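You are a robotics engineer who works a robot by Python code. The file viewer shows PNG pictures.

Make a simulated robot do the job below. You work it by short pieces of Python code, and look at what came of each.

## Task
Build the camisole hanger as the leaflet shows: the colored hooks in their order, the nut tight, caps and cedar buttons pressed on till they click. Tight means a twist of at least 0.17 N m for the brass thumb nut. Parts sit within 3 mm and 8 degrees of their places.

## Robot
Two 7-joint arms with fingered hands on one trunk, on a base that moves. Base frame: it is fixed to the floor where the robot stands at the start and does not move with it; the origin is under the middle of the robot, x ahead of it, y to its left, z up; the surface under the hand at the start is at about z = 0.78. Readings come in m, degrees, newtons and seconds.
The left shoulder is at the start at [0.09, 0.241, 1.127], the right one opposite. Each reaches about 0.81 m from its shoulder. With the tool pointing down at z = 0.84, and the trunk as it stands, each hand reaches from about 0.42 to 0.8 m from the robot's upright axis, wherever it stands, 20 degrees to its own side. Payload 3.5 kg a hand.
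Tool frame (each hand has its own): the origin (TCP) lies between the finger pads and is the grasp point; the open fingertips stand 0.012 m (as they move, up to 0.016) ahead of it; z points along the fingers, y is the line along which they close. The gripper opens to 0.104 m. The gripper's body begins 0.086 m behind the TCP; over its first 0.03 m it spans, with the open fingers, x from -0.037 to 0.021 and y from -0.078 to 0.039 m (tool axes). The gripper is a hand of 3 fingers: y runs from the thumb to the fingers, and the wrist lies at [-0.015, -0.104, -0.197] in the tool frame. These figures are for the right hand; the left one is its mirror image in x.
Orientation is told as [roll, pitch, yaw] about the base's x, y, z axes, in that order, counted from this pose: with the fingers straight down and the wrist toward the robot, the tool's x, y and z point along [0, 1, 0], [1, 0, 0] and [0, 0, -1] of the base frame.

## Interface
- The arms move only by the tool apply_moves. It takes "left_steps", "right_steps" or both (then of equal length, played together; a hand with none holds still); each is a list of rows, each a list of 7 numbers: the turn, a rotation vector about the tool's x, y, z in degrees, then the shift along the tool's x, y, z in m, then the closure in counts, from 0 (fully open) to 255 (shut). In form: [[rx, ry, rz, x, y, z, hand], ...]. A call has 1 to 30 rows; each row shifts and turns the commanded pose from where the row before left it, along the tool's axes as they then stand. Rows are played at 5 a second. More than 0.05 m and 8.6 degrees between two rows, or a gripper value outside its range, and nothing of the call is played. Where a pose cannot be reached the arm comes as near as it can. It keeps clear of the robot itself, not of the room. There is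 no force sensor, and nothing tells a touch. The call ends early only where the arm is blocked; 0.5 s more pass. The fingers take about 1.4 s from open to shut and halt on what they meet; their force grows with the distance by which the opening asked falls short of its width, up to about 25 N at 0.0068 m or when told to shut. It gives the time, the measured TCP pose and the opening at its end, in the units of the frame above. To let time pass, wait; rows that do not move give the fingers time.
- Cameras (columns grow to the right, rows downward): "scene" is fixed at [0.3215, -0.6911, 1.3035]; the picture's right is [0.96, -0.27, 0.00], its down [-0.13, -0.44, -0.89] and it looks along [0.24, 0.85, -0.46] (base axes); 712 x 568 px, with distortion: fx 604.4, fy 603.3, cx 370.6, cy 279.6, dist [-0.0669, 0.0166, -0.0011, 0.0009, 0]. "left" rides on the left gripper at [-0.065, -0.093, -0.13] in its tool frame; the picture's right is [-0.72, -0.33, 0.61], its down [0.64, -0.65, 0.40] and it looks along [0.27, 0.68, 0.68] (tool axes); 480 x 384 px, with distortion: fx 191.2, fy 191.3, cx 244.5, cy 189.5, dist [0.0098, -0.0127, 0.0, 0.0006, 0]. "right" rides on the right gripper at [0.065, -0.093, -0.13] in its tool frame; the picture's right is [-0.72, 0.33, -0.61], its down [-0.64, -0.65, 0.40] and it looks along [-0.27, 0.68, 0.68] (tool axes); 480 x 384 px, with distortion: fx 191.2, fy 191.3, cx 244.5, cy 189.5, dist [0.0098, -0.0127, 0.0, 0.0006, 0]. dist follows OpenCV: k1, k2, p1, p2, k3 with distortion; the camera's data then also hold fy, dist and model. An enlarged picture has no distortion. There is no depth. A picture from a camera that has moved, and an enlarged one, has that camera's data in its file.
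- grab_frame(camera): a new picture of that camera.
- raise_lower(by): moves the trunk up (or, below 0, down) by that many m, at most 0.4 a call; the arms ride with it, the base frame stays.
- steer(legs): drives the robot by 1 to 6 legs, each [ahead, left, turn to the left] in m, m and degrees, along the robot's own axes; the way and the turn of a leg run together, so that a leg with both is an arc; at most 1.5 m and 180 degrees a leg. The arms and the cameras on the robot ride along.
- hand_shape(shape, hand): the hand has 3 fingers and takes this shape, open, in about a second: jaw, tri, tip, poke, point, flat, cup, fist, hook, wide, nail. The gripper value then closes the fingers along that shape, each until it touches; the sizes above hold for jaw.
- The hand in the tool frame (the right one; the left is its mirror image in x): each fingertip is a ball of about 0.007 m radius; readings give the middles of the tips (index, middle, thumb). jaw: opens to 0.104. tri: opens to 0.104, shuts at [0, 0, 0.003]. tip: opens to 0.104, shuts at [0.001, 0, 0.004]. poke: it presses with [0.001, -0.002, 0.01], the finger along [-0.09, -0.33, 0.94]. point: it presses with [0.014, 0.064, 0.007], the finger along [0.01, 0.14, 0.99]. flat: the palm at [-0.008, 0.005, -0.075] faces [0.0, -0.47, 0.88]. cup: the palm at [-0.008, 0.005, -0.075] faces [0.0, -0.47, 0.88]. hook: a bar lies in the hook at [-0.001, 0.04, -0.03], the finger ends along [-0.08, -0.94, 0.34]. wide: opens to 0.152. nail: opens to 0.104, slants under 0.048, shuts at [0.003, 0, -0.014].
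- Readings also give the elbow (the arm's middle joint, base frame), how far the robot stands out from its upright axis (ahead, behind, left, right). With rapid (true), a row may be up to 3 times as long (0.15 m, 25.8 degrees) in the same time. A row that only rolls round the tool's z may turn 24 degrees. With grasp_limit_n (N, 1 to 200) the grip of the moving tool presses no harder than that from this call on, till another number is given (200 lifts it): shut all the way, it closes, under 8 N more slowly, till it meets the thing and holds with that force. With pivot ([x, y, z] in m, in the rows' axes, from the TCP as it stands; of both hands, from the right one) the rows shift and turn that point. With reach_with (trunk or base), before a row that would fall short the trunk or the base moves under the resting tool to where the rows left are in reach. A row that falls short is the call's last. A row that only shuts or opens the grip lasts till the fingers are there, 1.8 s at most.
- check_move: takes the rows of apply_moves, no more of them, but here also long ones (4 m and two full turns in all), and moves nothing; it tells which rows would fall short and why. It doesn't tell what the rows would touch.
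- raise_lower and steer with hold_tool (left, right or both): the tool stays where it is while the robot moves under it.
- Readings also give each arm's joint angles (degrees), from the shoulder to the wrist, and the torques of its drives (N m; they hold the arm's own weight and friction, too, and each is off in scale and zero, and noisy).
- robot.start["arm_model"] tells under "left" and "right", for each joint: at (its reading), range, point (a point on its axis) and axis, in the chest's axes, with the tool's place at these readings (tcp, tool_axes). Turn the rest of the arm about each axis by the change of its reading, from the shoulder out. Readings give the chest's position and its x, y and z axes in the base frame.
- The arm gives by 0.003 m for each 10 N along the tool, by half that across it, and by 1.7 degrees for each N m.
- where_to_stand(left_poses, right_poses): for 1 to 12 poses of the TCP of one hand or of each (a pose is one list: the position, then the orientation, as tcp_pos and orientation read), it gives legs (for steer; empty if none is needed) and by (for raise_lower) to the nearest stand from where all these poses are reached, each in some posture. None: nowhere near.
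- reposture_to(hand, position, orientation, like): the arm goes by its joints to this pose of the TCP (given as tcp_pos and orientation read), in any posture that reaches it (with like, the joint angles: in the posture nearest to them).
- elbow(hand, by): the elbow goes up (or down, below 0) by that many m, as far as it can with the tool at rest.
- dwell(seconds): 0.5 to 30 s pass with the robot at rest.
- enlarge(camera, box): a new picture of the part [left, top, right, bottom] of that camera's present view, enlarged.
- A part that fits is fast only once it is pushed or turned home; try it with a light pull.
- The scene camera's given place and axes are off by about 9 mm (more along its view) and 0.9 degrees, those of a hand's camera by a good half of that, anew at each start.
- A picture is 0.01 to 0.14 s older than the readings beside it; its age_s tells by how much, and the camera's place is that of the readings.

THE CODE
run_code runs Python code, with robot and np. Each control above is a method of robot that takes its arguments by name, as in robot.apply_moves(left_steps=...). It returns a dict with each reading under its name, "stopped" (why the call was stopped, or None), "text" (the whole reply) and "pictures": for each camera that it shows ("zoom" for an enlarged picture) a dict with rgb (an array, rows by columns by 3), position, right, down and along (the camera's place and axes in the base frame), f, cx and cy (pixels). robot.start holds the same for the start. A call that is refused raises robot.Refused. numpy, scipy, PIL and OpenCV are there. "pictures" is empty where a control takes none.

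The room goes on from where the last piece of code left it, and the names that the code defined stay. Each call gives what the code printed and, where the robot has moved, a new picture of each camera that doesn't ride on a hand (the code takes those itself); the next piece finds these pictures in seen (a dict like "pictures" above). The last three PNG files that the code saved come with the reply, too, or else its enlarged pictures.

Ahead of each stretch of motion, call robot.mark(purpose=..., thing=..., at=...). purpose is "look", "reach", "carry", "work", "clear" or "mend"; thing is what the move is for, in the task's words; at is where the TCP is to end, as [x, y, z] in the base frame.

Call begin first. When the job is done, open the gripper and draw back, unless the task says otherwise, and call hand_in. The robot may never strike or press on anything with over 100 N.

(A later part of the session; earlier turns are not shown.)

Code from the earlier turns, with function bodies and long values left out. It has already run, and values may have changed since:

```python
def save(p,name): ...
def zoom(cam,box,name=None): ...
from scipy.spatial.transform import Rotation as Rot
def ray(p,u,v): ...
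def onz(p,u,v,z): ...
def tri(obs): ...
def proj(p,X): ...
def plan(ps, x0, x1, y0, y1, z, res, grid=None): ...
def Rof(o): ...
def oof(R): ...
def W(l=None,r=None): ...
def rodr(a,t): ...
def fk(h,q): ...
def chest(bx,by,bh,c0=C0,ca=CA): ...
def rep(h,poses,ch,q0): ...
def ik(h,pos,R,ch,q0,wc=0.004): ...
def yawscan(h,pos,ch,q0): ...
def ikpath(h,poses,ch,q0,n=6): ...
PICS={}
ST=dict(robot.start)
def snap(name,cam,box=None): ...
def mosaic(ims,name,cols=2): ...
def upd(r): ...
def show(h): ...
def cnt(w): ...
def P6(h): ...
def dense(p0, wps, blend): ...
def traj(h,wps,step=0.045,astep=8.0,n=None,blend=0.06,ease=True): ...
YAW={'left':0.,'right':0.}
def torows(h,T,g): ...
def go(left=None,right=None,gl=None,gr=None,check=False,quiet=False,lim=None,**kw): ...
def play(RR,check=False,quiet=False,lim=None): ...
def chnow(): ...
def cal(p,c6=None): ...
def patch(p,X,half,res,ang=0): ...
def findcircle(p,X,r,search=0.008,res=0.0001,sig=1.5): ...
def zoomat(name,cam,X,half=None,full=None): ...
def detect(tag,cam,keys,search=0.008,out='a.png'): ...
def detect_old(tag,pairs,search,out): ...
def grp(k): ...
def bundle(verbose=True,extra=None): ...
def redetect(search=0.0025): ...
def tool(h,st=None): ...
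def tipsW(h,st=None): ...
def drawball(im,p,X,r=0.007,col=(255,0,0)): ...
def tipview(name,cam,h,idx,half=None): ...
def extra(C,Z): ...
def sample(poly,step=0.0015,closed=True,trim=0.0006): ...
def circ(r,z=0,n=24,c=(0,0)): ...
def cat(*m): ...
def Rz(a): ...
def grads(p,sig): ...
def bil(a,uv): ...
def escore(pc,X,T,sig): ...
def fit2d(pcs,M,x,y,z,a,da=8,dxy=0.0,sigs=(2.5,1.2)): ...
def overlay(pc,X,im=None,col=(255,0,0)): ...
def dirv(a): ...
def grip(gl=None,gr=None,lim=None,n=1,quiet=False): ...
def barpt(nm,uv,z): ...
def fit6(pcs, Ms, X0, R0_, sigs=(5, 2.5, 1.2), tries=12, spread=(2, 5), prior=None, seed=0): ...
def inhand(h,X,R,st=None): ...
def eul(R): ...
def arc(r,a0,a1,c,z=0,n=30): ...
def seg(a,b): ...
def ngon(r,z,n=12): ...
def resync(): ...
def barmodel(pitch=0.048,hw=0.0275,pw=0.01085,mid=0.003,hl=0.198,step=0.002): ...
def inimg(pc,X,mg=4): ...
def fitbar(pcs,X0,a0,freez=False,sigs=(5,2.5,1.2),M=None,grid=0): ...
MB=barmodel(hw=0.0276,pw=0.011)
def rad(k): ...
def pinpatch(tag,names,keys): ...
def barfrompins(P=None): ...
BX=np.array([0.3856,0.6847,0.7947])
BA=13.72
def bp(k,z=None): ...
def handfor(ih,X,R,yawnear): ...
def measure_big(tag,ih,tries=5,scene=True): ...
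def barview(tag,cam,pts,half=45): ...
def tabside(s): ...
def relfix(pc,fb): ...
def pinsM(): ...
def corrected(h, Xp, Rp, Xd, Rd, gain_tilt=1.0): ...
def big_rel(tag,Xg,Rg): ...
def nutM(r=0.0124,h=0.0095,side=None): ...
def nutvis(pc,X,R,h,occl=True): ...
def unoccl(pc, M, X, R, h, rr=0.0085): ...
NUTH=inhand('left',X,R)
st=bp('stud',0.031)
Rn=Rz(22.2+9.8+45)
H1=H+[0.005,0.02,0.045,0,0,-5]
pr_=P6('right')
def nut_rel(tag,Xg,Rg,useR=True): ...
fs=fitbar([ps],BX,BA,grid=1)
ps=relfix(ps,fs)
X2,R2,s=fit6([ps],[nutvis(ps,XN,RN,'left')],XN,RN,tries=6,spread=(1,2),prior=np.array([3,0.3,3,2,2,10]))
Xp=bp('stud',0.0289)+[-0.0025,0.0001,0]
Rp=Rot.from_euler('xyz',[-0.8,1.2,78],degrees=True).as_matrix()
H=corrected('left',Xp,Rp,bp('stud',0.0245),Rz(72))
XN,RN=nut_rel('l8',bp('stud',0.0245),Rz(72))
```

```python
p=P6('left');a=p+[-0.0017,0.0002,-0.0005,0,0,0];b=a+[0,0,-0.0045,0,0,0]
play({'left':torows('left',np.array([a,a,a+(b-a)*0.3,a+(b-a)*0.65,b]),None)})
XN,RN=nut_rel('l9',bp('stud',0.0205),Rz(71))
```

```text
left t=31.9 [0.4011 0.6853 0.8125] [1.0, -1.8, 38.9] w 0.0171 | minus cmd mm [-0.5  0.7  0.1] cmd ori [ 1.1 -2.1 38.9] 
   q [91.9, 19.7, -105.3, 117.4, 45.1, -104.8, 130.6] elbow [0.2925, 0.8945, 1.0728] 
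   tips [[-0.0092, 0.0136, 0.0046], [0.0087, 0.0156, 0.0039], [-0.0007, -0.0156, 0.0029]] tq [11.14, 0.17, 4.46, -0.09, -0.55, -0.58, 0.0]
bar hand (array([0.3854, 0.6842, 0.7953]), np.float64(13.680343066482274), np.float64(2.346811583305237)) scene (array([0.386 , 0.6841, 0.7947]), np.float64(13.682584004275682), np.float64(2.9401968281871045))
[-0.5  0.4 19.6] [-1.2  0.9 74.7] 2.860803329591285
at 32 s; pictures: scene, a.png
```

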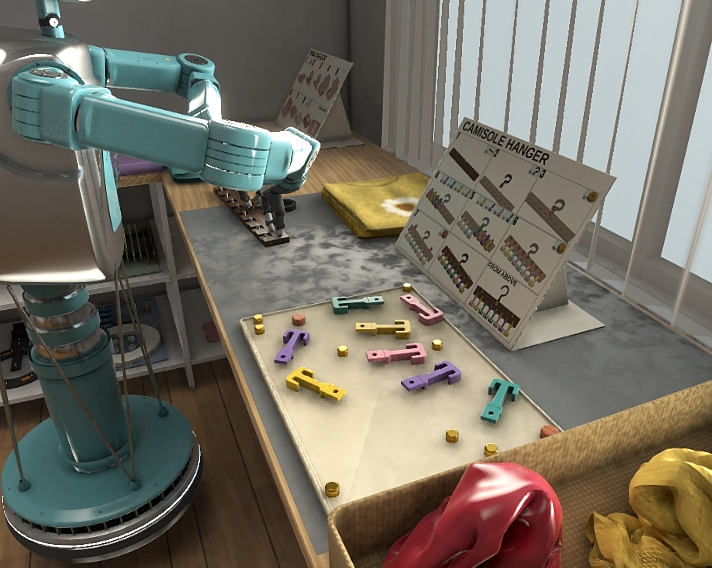

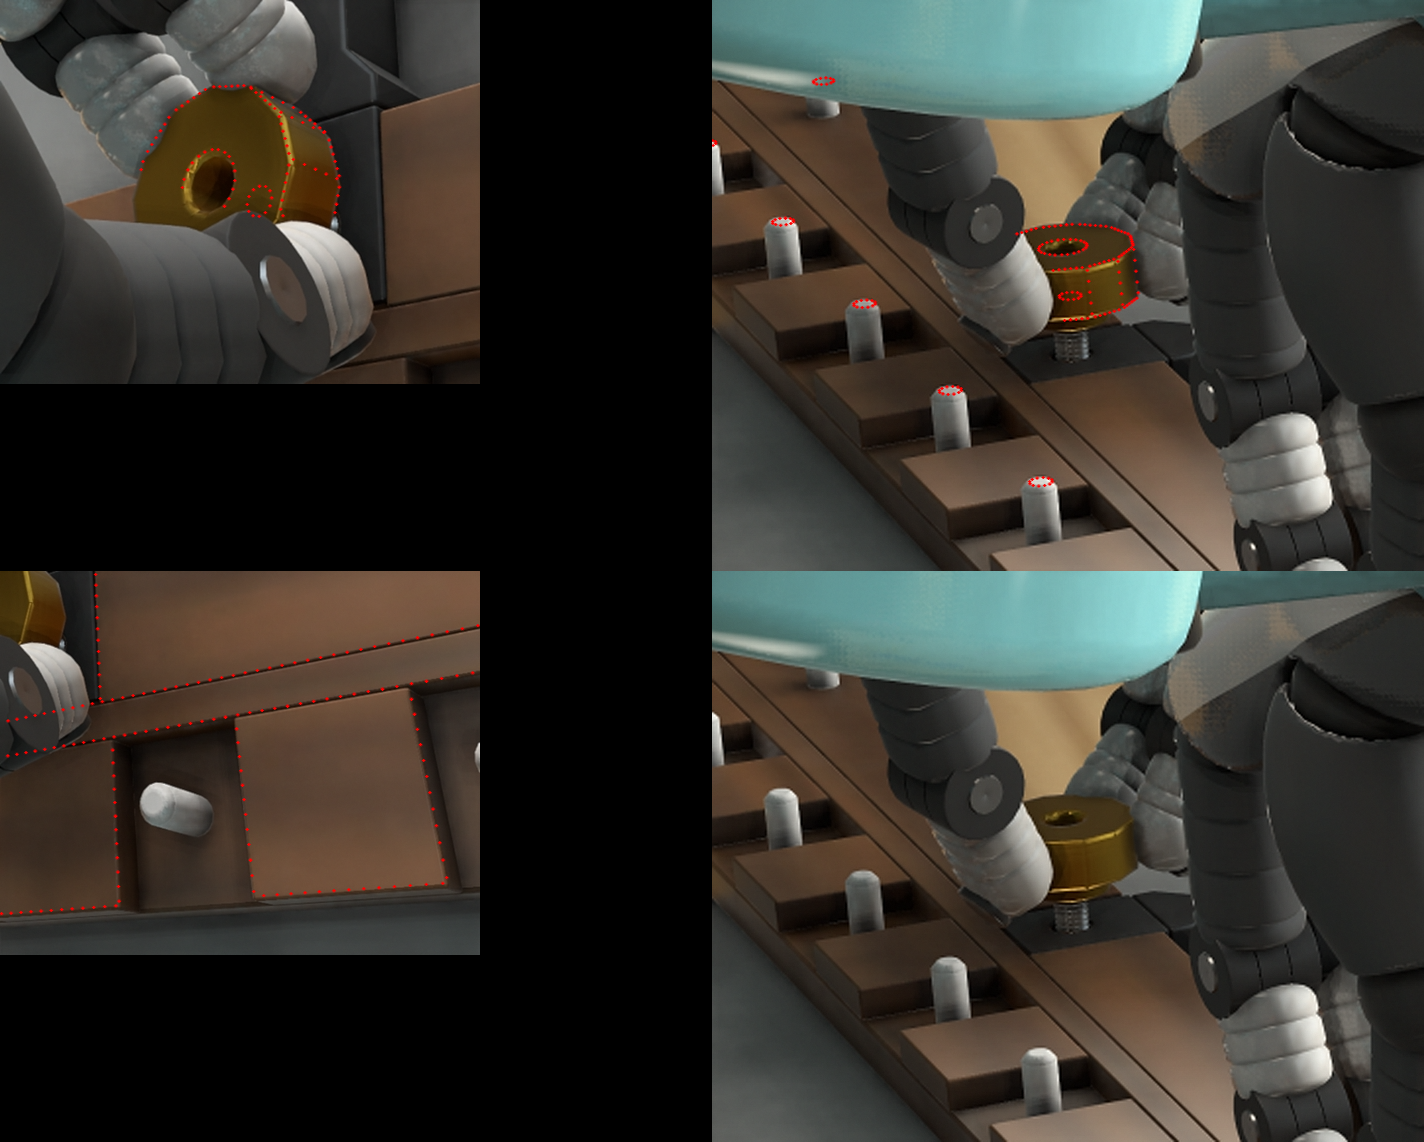

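```python
robot.mark(purpose='work',thing='brass thumb nut',at=[float(st[0]),float(st[1]),0.807])
p=P6('left');b=p+[0.0003,-0.0002,-0.0035,0,0,0]
play({'left':torows('left',np.array([p+(b-p)*s for s in(0.35,0.7,1)]),None)})
XN,RN=nut_rel('l10',bp('stud',0.017),Rz(73))
```

```text
left t=32.7 [0.4017 0.6852 0.8097] [1.0, -1.8, 38.9] w 0.0172 | minus cmd mm [-0.2  0.8  0.8] cmd ori [ 1.1 -2.1 38.9] 
   q [92.7, 19.3, -106.4, 117.3, 45.7, -104.1, 131.4] elbow [0.2948, 0.8942, 1.0756] 
   tips [[-0.0092, 0.0136, 0.0046], [0.0087, 0.0156, 0.0039], [-0.0007, -0.0156, 0.0029]] tq [10.81, -0.06, 4.7, -0.19, -0.66, -0.14, -0.01]
bar hand (array([0.3864, 0.684 , 0.7938]), np.float64(13.802443744684773), np.float64(2.2693161556509507)) scene (array([0.386 , 0.6844, 0.7947]), np.float64(13.728796980003132), np.float64(3.0165564819802997))
[-0.5  0.4 16.9] [ 0.8  1.2 71.2] 2.96251818458105
at 33 s; pictures: scene, a.png
```

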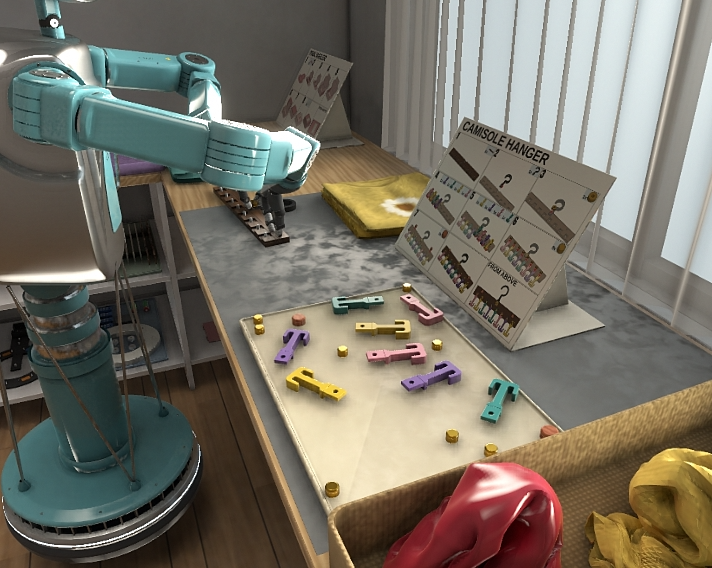

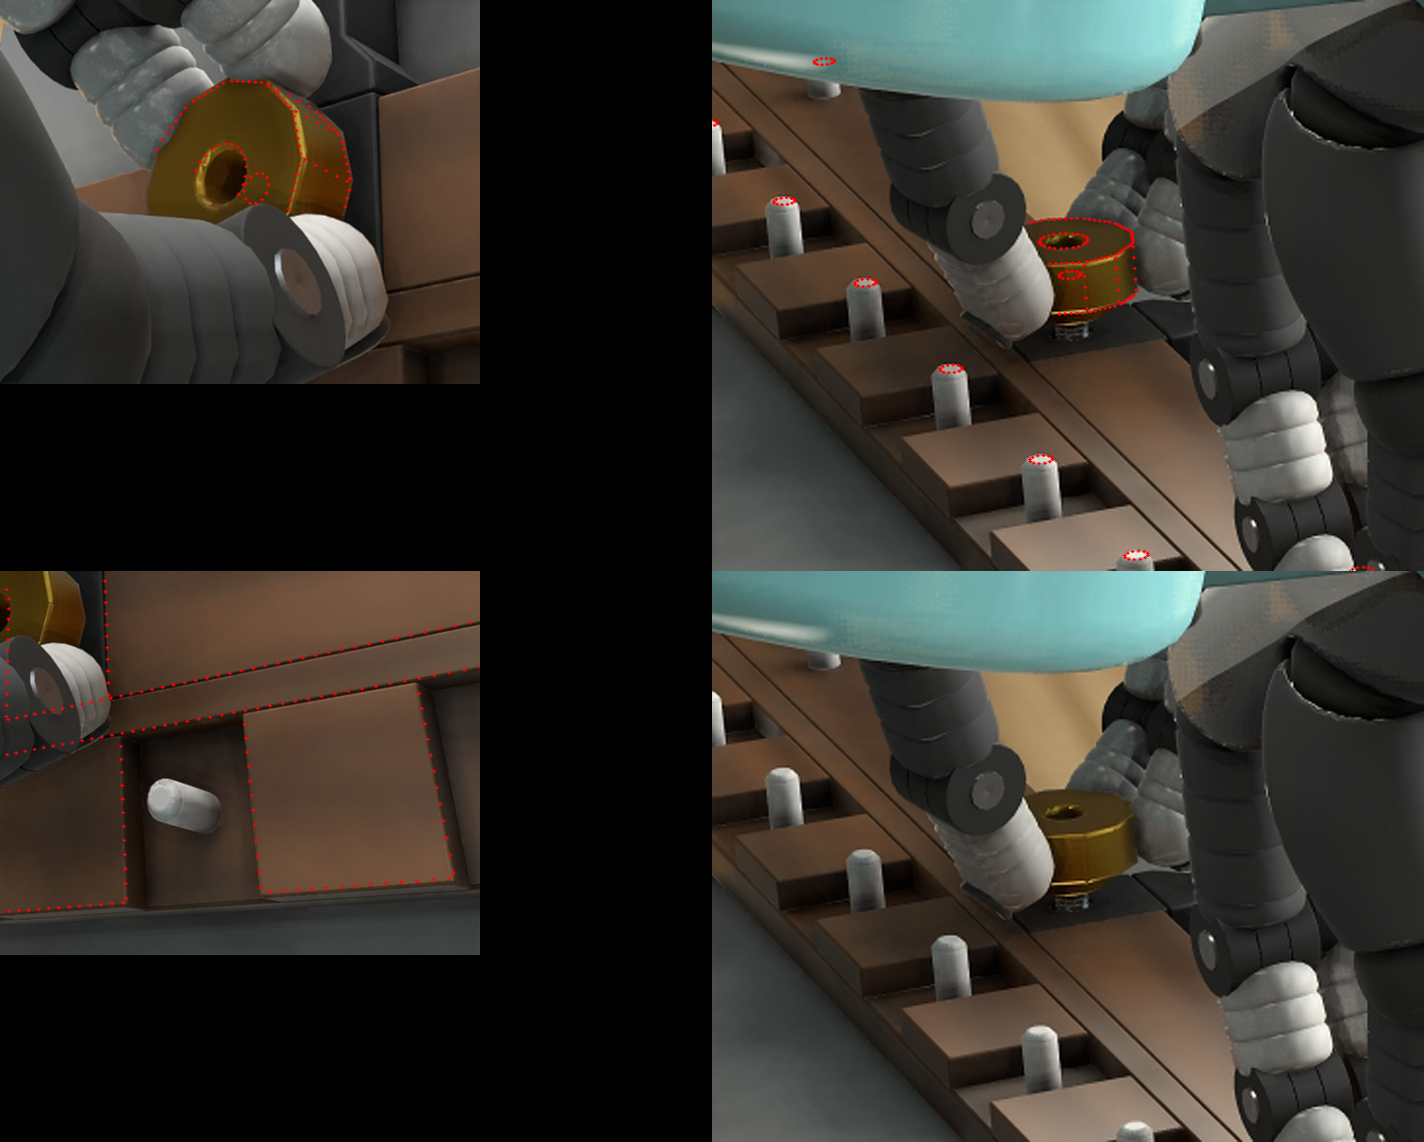

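```python
p=P6('left');b=p+[0.0002,-0.0002,-0.002,0,0,0]
play({'left':torows('left',np.array([p+(b-p)*s for s in(0.5,1)]),None)})
XN,RN=nut_rel('l11',bp('stud',0.016),Rz(73))
```

```text
left t=33.3 [0.4022 0.6867 0.8093] [1.0, -1.9, 38.9] w 0.0175 | minus cmd mm [0.1 2.5 2.4] cmd ori [ 1.1 -2.1 38.9] 
   q [92.6, 19.2, -106.5, 117.1, 45.4, -104.0, 131.4] elbow [0.2962, 0.8963, 1.0722] 
   tips [[-0.0089, 0.014, 0.0041], [0.0091, 0.0163, 0.0034], [-0.0013, -0.0169, 0.0027]] tq [9.97, -0.16, 4.07, -0.28, -0.46, 0.31, 0.0]
bar hand (array([0.3864, 0.6856, 0.7945]), np.float64(13.897918273034833), np.float64(2.253792647221799)) scene (array([0.3861, 0.6843, 0.7947]), np.float64(13.717059283998383), np.float64(2.980531529409983))
[-0.3  0.1 16.9] [-0.5  1.6 72.5] 2.9754557773021526
at 33 s; pictures: scene, a.png
```

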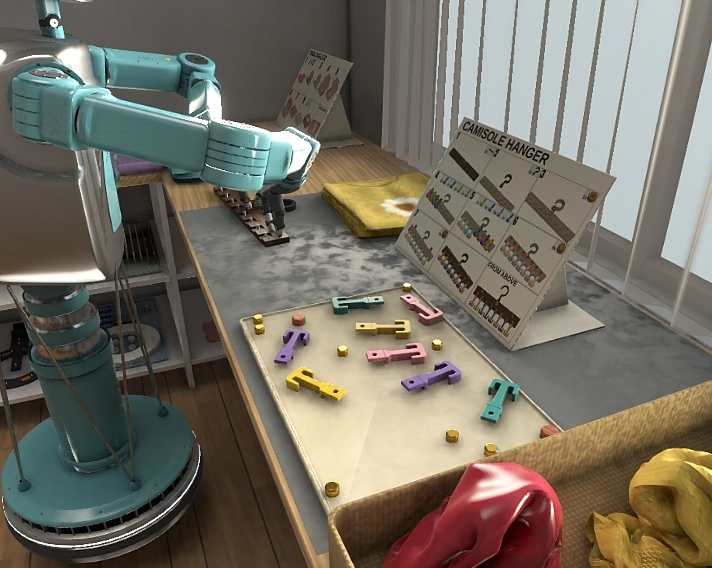

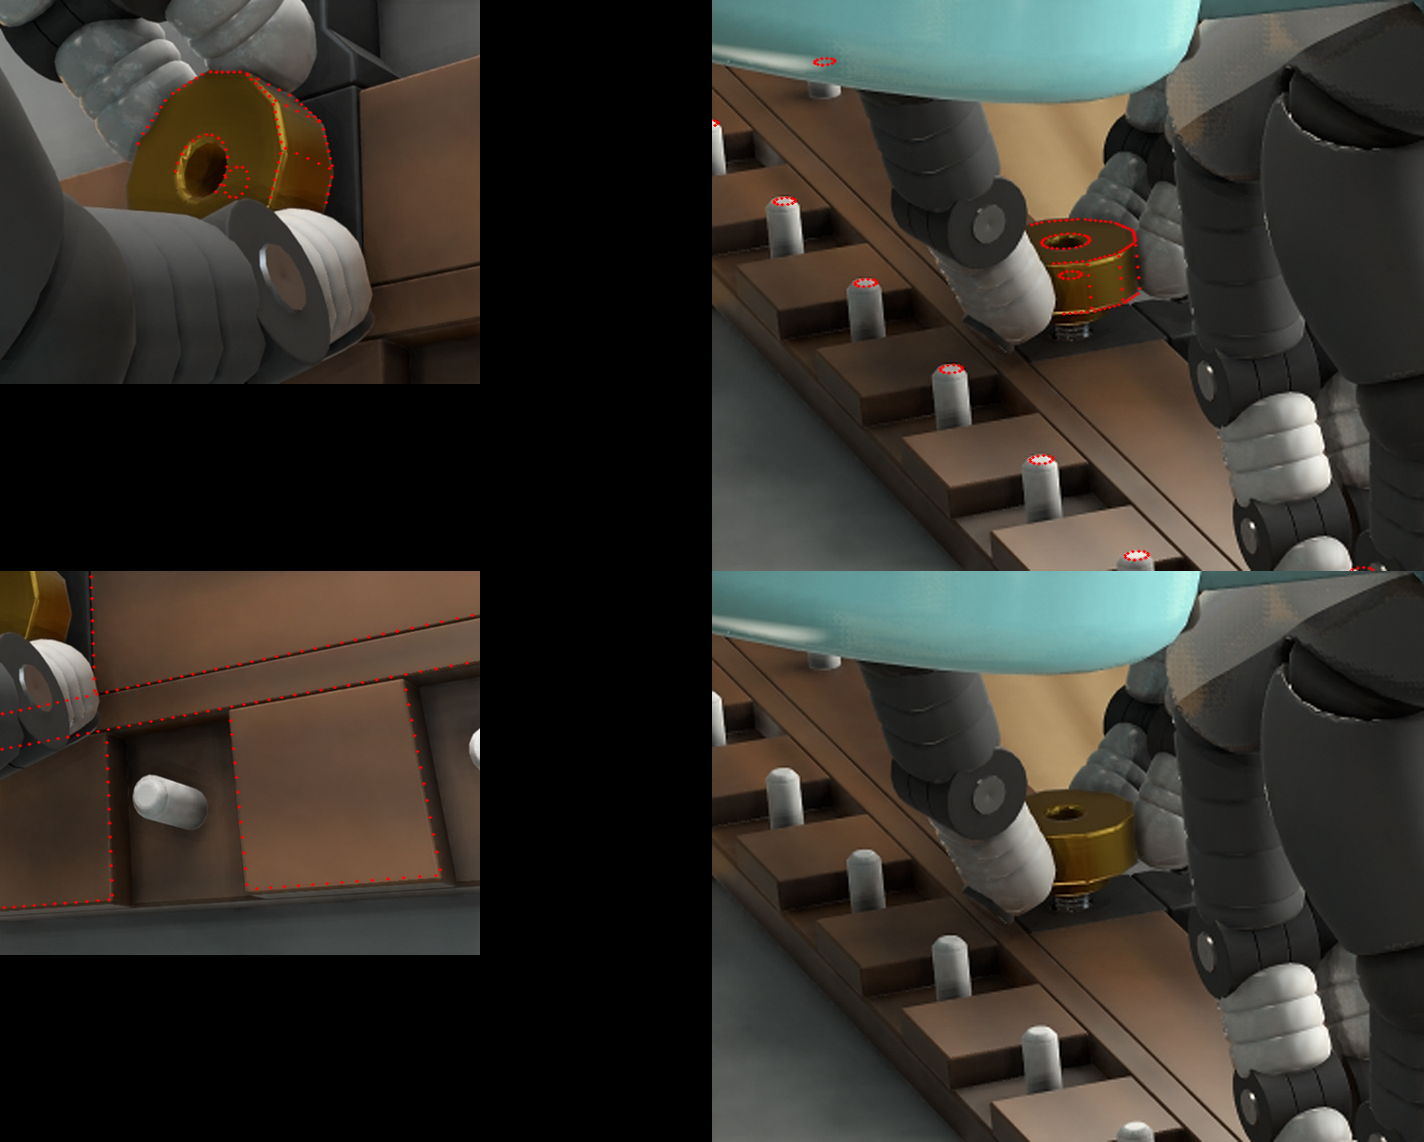

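```python
def turnabout(h,c,dyaw,dz=0,astep=8.3,g=None,lim=None,check=False,quiet=False):
    p0=P6(h);p0[5]=YAW[h];m=0
    while True:
        m+=1;v=np.minimum(1,np.minimum(np.arange(1,m+1),np.arange(m,0,-1))/2.0)
        if v.sum()*astep>=abs(dyaw): break
    T=[]
    for s in np.cumsum(v)/v.sum():
        w=p0.copy();w[:3]=c+Rz(dyaw*s)@(p0[:3]-c);w[2]=p0[2]+dz*s;w[5]=p0[5]+dyaw*s;T.append(w)
    return play({h:torows(h,np.array(T),g)},lim=lim,check=check,quiet=quiet)
cs=bp('stud',0)
turnabout('left',cs,-210,check=True)
turnabout('left',cs,-210,dz=0.0003)
show('right')
XN,RN=nut_rel('l12',bp('stud',0.0155),Rz(72-210))
```

```text
27 rows every row is in reach
left fingertips at the last pose, as now bent (base frame): [[0.387, 0.7, 0.803], [0.387, 0.682, 0.804], [0.418, 0.697, 0.803]]
left t=39.5 [0.3992 0.6929 0.808 ] [1.3, -2.2, -171.2] w 0.0185 | minus cmd mm [-1.3  0.1  0.8] cmd ori [   1.1   -2.1 -171.1] 
   q [96.1, 13.6, -107.4, 66.8, 124.5, -94.7, -130.2] elbow [0.3068, 0.8682, 1.0912] 
   tips [[-0.0085, 0.0142, 0.0041], [0.0086, 0.0169, 0.0034], [0.0001, -0.0155, 0.0024]] tq [12.3, 1.22, 3.43, -1.37, -0.17, -0.25, -0.03]
right t=39.5 [0.435  0.5151 0.8061] [0.3, 0.1, 103.6] w 0.011 | minus cmd mm [-1.6  1.2  2.6] cmd ori [  0.    0.  103.7] 
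   q [89.1, 38.8, -96.8, 98.0, 105.5, -48.9, -47.5] elbow [0.3529, 0.1761, 1.0716] 
   tips [[0.0064, 0.0127, 0.0037], [-0.0108, 0.0112, 0.0041], [-0.0002, -0.0129, 0.0033]] tq [9.84, 3.0, 4.62, -1.04, 0.61, 0.07, 0.02]
bar hand (array([0.3873, 0.6863, 0.7959]), np.float64(13.854951997388726), np.float64(1.4224951012080027)) scene (array([0.3844, 0.6857, 0.7947]), np.float64(14.005265522852925), np.float64(2.5426898710295642))
[-0.4  0.3 16.3] [   0.6    0.  -136.7] 3.3561048303750263
at 40 s; pictures: scene, a.png
```

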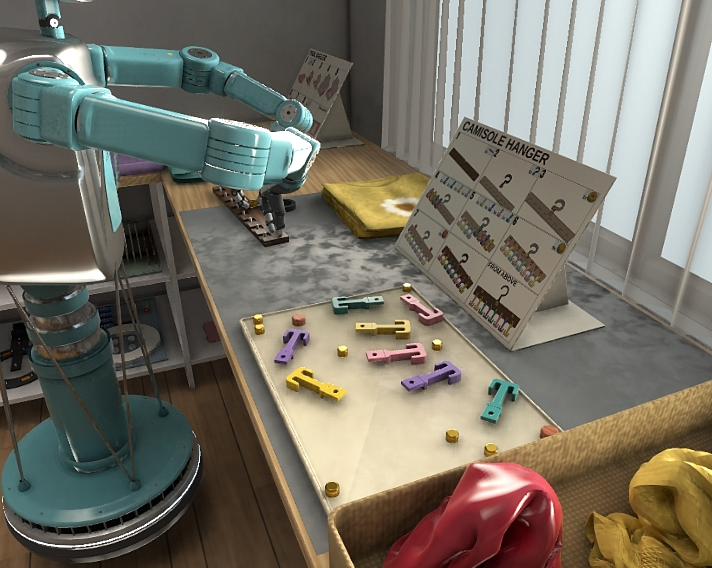

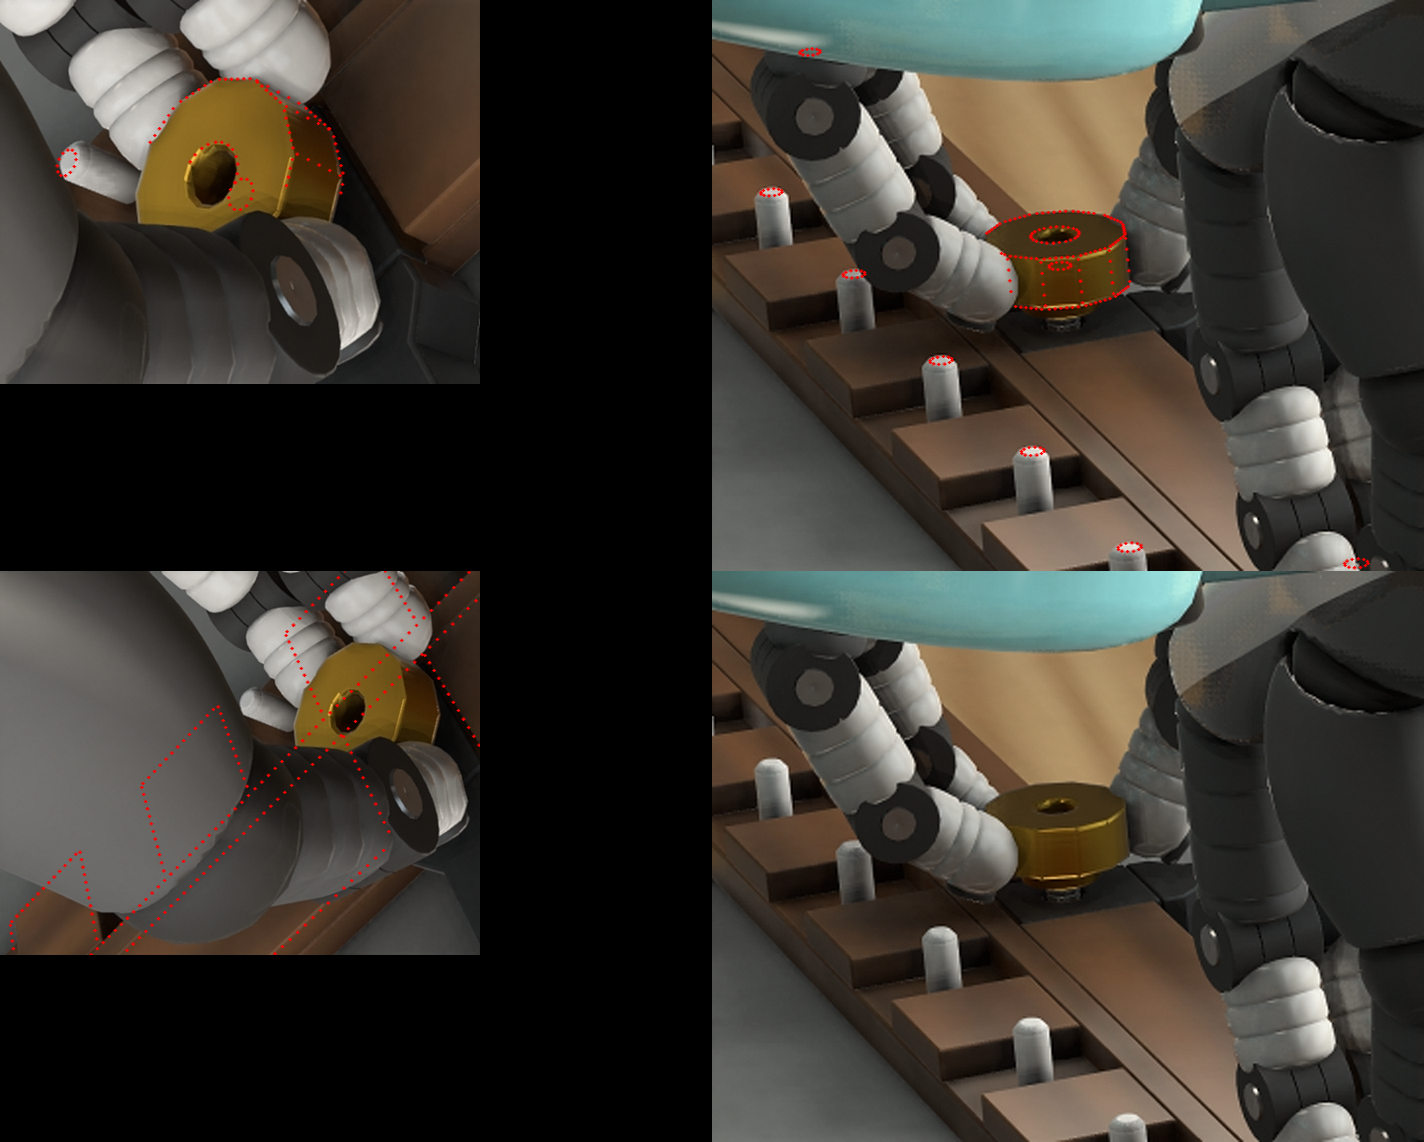

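```python
BX=BX+[-0.0014,0.0012,0];BA=13.95
def rollT(p0,dyaw,astep):
    m=0
    while True:
        m+=1;v=np.minimum(1,np.minimum(np.arange(1,m+1),np.arange(m,0,-1))/2.0)
        if v.sum()*astep>=abs(dyaw): break
    return [np.r_[p0[:5],p0[5]+dyaw*s] for s in np.cumsum(v)/v.sum()]
def clean(RR):
    for h,v in RR.items():
        for r in v[0]:
            for i in range(6):
                if abs(r[i])<1e-7: r[i]=0.0
    return RR
def regrip(z,y0=36,gopen=0.030,lim=10):
    c=bp('stud',0);grip(gl=cnt(gopen),quiet=True)
    a=np.array([c[0],c[1],z,0,0,YAW['left']+4]);T=[a]+rollT(a,y0-a[5],22)
    play(clean({'left':torows('left',np.array(T),None)}),quiet=True)
    grip(gl=255,lim=lim,quiet=True)
def stroke(y1,astep=13,dz=-0.0008,lim=None):
    a=P6('left');a[5]=YAW['left'];a[2]+=dz;a[5]-=3;T=[a]+rollT(a,y1-a[5],astep)
    play(clean({'left':torows('left',np.array(T),None)}),lim=lim)
def nutlook(tag,zg,ag):
    global BX,BA
    ps=cal(zoomat(tag+'s','scene',bp('stud',0.008),26));fs=fitbar([ps],BX,BA,grid=2);print('bar by scene',fs)
    p2=relfix(ps,fs);Xg=bp('stud',zg);best=None
    for da in(0,10,20):
        Rg=Rz(ag+da);X2,R2,s=fit6([p2],[nutvis(p2,Xg,Rg,'left')],Xg,Rg,tries=3,spread=(0.5,2),prior=np.array([1,0.05,3,0.3,0.3,10]))
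        if best is None or s>best[2]: best=(X2,R2,s)
    X2,R2,s=best;print('nut',np.round((X2-bp('stud',0))*1000,2),eul(R2),s)
    return zoomat(tag+'z','scene',bp('stud',0.008),16),zoomat(tag+'h','left',bp('stud',0.008),32)
i0=nutlook('n0',0.016,0)
regrip(0.8108);show('left')
i1=nutlook('n1',0.016,0)
mosaic([*i0,*i1],'a.png')
a=P6('left');a[5]=YAW['left'];play(clean({'left':torows('left',np.array(rollT(a,-250,13)),None)}),check=True)
```

```text
bar by scene (array([0.3844, 0.6858, 0.7947]), np.float64(14.037567890481807), np.float64(2.499244182713175))
nut [-0.39 -0.   16.39] [-0.4  0.2 14.5] 3.34199341697224
left t=46.0 [0.4    0.6898 0.8109] [0.2, -0.1, 36.0] w 0.0164 | minus cmd mm [1.2 0.3 0.1] cmd ori [ 0.  0. 36.] 
   q [88.0, 23.7, -101.6, 119.7, 41.1, -104.0, 125.2] elbow [0.2797, 0.915, 1.0572] 
   tips [[-0.0092, 0.0152, 0.0043], [0.0091, 0.014, 0.0038], [-0.0003, -0.018, 0.0037]] tq [11.09, -0.19, 5.11, 0.53, -0.72, -0.37, 0.02]
bar by scene (array([0.3847, 0.6857, 0.7947]), np.float64(13.865541370476132), np.float64(2.9508495197222833))
nut [-0.48 -0.03 16.45] [-0.4  0.3 10.8] 3.1936671577821643
21 rows every row is in reach
left fingertips at the last pose, as now bent (base frame): [[0.391, 0.707, 0.806], [0.383, 0.691, 0.806], [0.414, 0.68, 0.807]]
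at 46 s; pictures: scene, a.png
```

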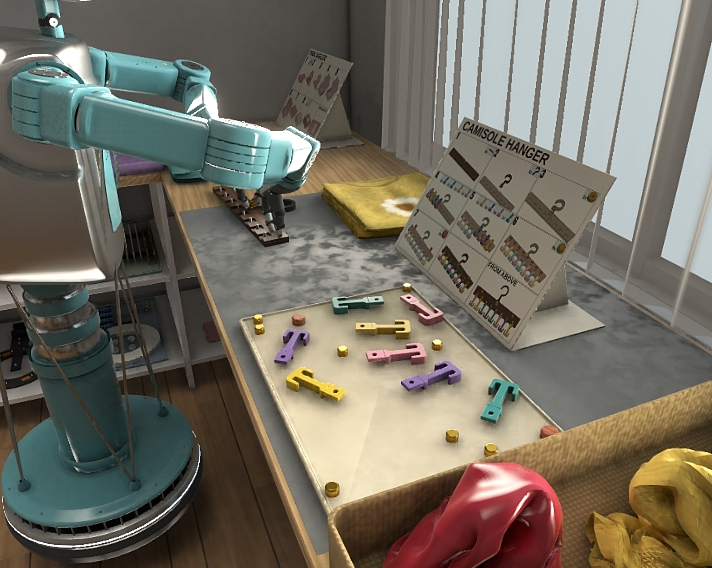

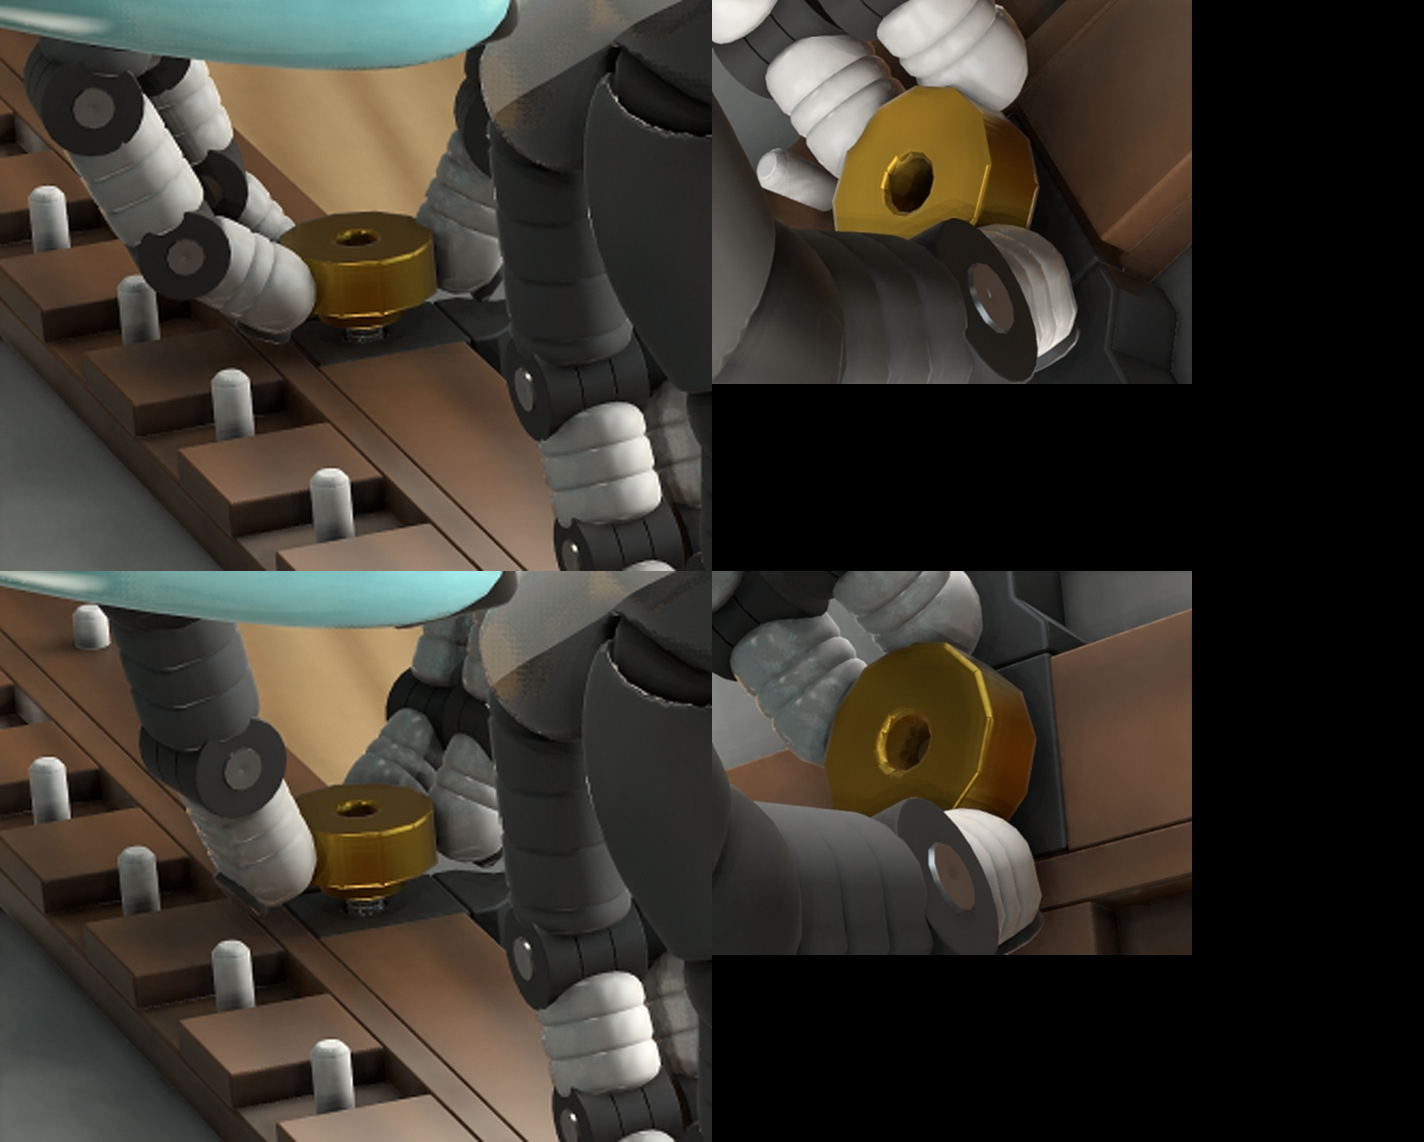

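```python
BX[:2]=[0.3843,0.6861];BA=13.9
stroke(-214,dz=-0.0012)
i0=nutlook('n2',0.0157,0);mosaic([*i0],'a.png');show('right')
```

```text
left t=50.9 [0.3983 0.6908 0.8096] [0.1, -0.1, 145.6] w 0.0186 | minus cmd mm [-0.5  1.3  0. ] cmd ori [  0.   0. 146.] 
   q [99.6, 5.6, -111.6, 73.2, 109.8, -102.6, -156.5] elbow [0.3171, 0.8268, 1.107] 
   tips [[-0.0088, 0.0157, 0.0033], [0.0098, 0.0137, 0.0031], [-0.0003, -0.0171, 0.0033]] tq [14.14, 0.65, 4.27, -1.48, -0.03, -0.53, -0.04]
bar by scene (array([0.3836, 0.6879, 0.7947]), np.float64(14.461044255154974), np.float64(2.048531920243236))
nut [ 0.88 -0.   15.66] [-0.4 -0.  19.8] 3.2552115300591913
right t=50.9 [0.4351 0.515  0.8062] [0.2, 0.1, 103.8] w 0.0119 | minus cmd mm [-1.5  1.1  2.7] cmd ori [  0.    0.  103.7] 
   q [89.4, 39.0, -96.8, 98.3, 105.5, -49.1, -47.2] elbow [0.3535, 0.1723, 1.0735] 
   tips [[0.0063, 0.0125, 0.0037], [-0.0108, 0.0112, 0.0041], [0.0002, -0.0145, 0.0027]] tq [9.99, 2.86, 4.57, -1.14, 0.54, 0.25, 0.01]
at 51 s; pictures: scene, a.png
```

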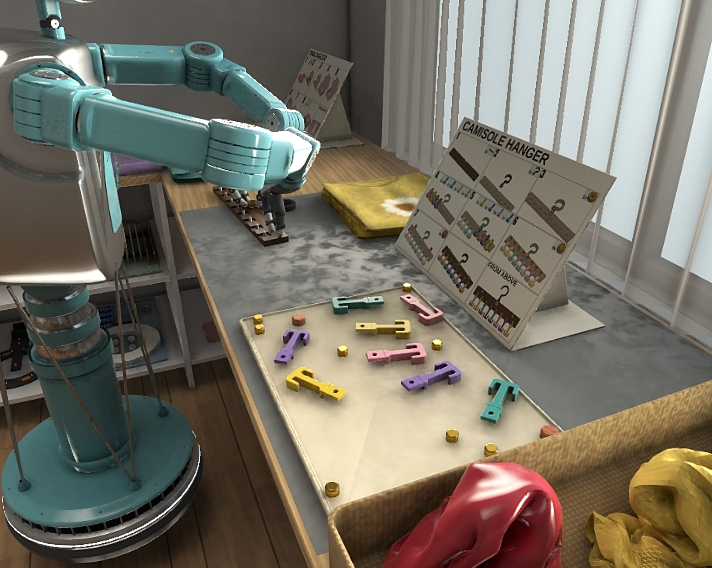

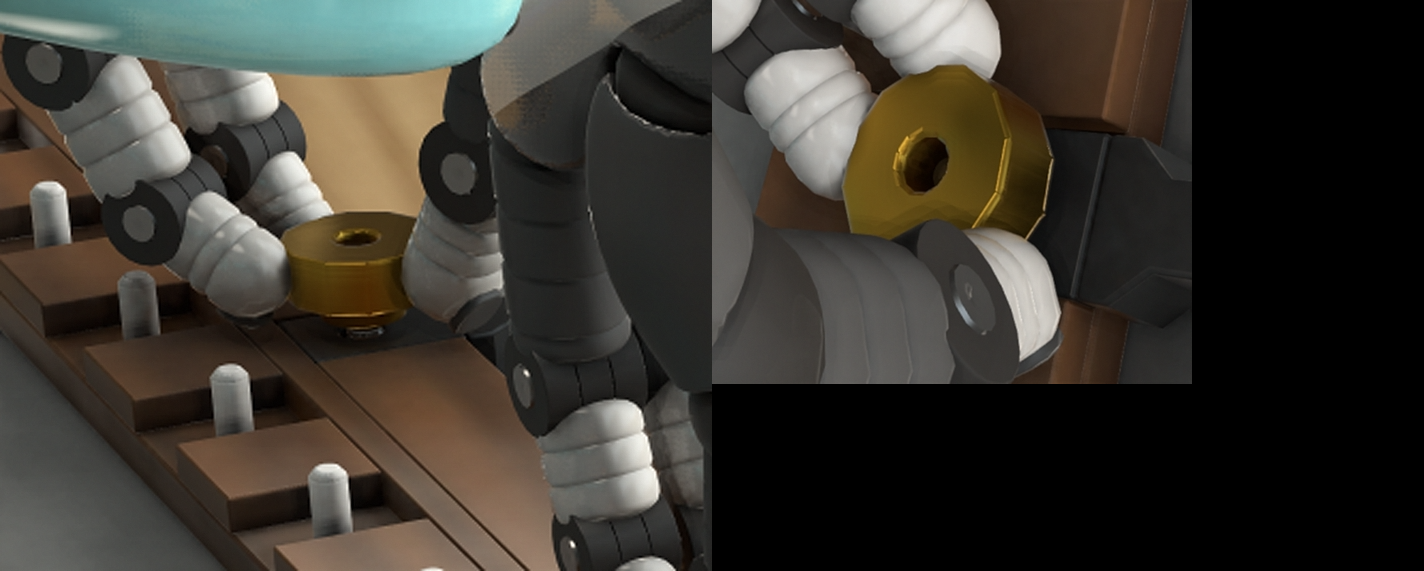

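```python
def barupdate(tag,verbose=True):
    global BX,BA
    full=cal(snap('_f','scene'));ps=[cal(zoomat(tag+'B%d'%i,'scene',BX+Rz(BA)@np.array([0,a,0]),26,full)) for i,a in enumerate((-0.12,0.06))]
    fs=fitbar(ps,BX,BA,grid=2)
    full=cal(snap('_f','right'));pr=[cal(p) for p in [zoomat(tag+'R%d'%i,'right',BX+Rz(BA)@np.array([-0.01,a,0]),45,full) for i,a in enumerate((-0.165,-0.09))] if p]
    fr=fitbar(pr,fs[0],fs[1],freez=True,grid=1)
    if verbose: print('scene',fs,'right',fr)
    BX=fs[0]+[-0.0003,0.0005,0];BA=fs[1]
barupdate('n2')
zt=0.0157
for k in range(2):
    regrip(0.7947+zt+0.0002);stroke(-214,dz=-0.001);barupdate('n3');i0=nutlook('n3%d'%k,zt-0.0007,0);zt-=0.0007
mosaic([*i0],'a.png')
```

```text
scene (array([0.3842, 0.6877, 0.7947]), np.float64(13.687710700294003), np.float64(2.692141701488368)) right (array([0.3831, 0.6882, 0.7944]), np.float64(13.840568803242814), np.float64(2.875061137627698))
left t=62.0 [0.3991 0.6924 0.808 ] [-0.1, -0.4, 145.8] w 0.0172 | minus cmd mm [ 0.6  0.7 -1.6] cmd ori [  0.   0. 146.] 
   q [99.2, 5.5, -111.7, 72.5, 109.6, -102.9, -156.7] elbow [0.3175, 0.8266, 1.1071] 
   tips [[-0.0088, 0.0156, 0.005], [0.0087, 0.0151, 0.0039], [-0.0008, -0.0165, 0.0028]] tq [13.89, 0.64, 3.95, -1.3, -0.31, -0.19, 0.03]
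scene (array([0.3849, 0.6891, 0.7947]), np.float64(13.59602097970486), np.float64(2.7903602645763113)) right (array([0.3834, 0.6895, 0.7945]), np.float64(13.70839948825616), np.float64(2.9189036768807415))
bar by scene (array([0.3843, 0.6895, 0.7947]), np.float64(13.603632707421575), np.float64(2.3417034037860485))
nut [ 0.23  0.   15.04] [-0.4  0.1 17.9] 3.0808154493283455
left t=73.6 [0.3987 0.6941 0.8081] [0.1, -0.2, 145.8] w 0.0175 | minus cmd mm [-0.5  1.  -0.8] cmd ori [  0.   0. 146.] 
   q [99.1, 6.1, -111.3, 73.0, 109.3, -102.9, -156.8] elbow [0.317, 0.8279, 1.1057] 
   tips [[-0.0093, 0.0136, 0.0033], [0.0088, 0.0134, 0.0041], [-0.0002, -0.0178, 0.0025]] tq [13.71, 1.11, 4.37, -1.01, -0.13, -0.69, -0.01]
scene (array([0.3857, 0.6905, 0.7947]), np.float64(13.335453502930786), np.float64(2.70508025218009)) right (array([0.3841, 0.6906, 0.7948]), np.float64(13.435088426482766), np.float64(2.887381900992521))
bar by scene (array([0.3855, 0.6901, 0.7947]), np.float64(13.433399219260876), np.float64(2.2382355780676204))
nut [-0.12  0.   14.41] [-0.3  0.   8.5] 3.147212026885365
at 74 s; pictures: scene, a.png
```

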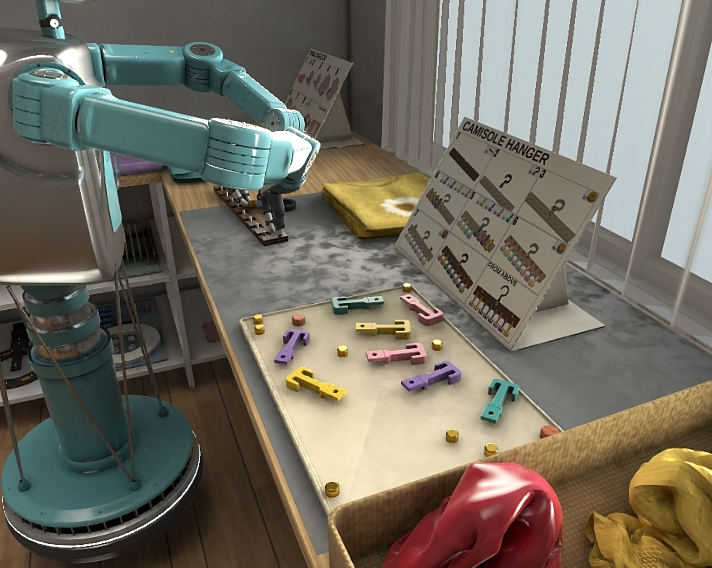

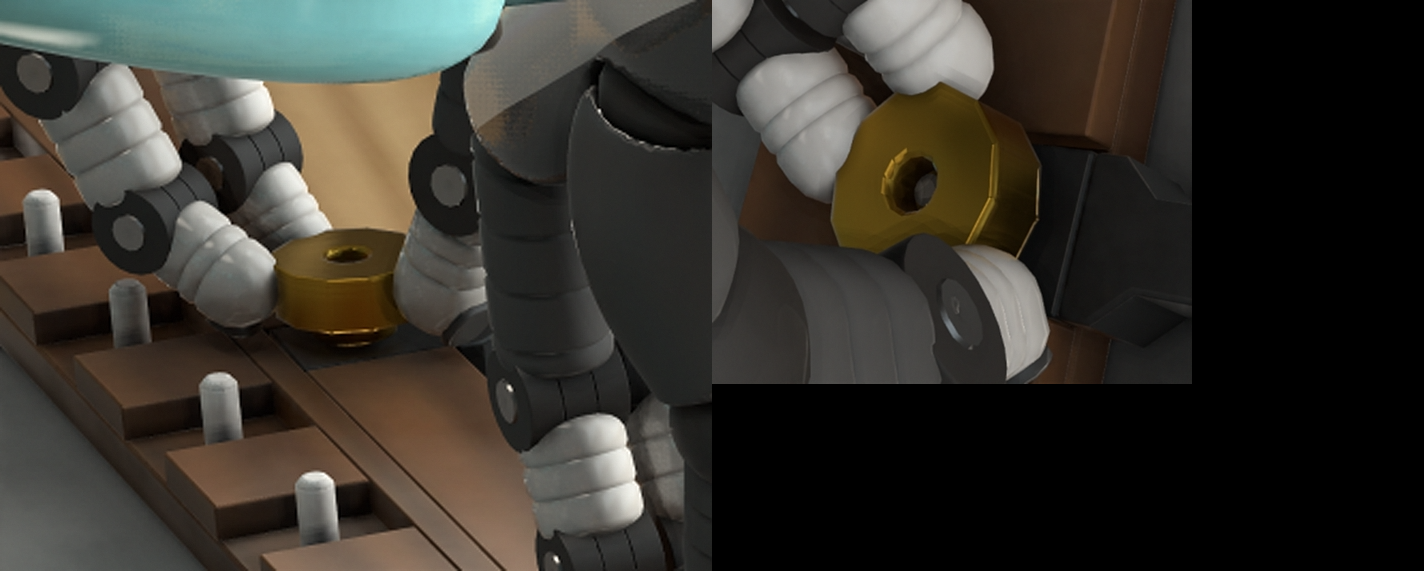

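```python
def nutangle(tag):
    pt,Rt=tool('left');pn=cal(zoomat(tag,'left',pt,32));best=None;X0=bp('stud',zt)
    for a0 in np.arange(0,30,6):
        M=nutvis(pn,X0,Rz(a0),'left');X,a,s=fit2d([pn],M,*X0,a0,da=2,dxy=0.0014)
        if best is None or s>best[2]: best=(X,a,s)
    print('nut angle in hand (mod 30)',round((best[1]-ST['left_orientation'][2])%30,1),'world',round(best[1]%30,1),'at',best[0],round(best[2],2));return pn
BX[1]-=0.001
regrip(0.7947+zt+0.0002);a_=nutangle('n4a');stroke(-214,dz=-0.001);barupdate('n4');zt-=0.0007;b_=nutangle('n4b');i0=nutlook('n4',zt,0)
mosaic([a_,b_,i0[0]],'a.png')
```

```text
nut angle in hand (mod 30) 4.9 world 10.8 at [0.4002 0.693  0.809 ] 3.12
left t=84.8 [0.4015 0.6936 0.8076] [0.2, 0.0, 146.2] w 0.0193 | minus cmd mm [ 1.5  0.2 -0.6] cmd ori [  0.   0. 146.] 
   q [98.7, 6.0, -111.0, 72.4, 108.9, -103.0, -156.9] elbow [0.3155, 0.8269, 1.1075] 
   tips [[-0.0095, 0.0169, 0.0046], [0.0096, 0.0164, 0.0031], [-0.0005, -0.0166, 0.0031]] tq [13.01, -0.01, 3.71, -1.09, 0.12, -0.62, -0.01]
scene (array([0.3856, 0.6898, 0.7947]), np.float64(13.401831761326317), np.float64(2.666710034918401)) right (array([0.384 , 0.6889, 0.7952]), np.float64(13.532034288140494), np.float64(2.805630556734418))
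nut angle in hand (mod 30) 9.2 world 5.4 at [0.3995 0.6928 0.8083] 3.03
bar by scene (array([0.3854, 0.6898, 0.7947]), np.float64(13.546423901538512), np.float64(2.3557233505028177))
nut [-0.19  0.01 13.67] [-0.4  0.1  6.9] 3.170792202430897
at 85 s; pictures: scene, a.png
```

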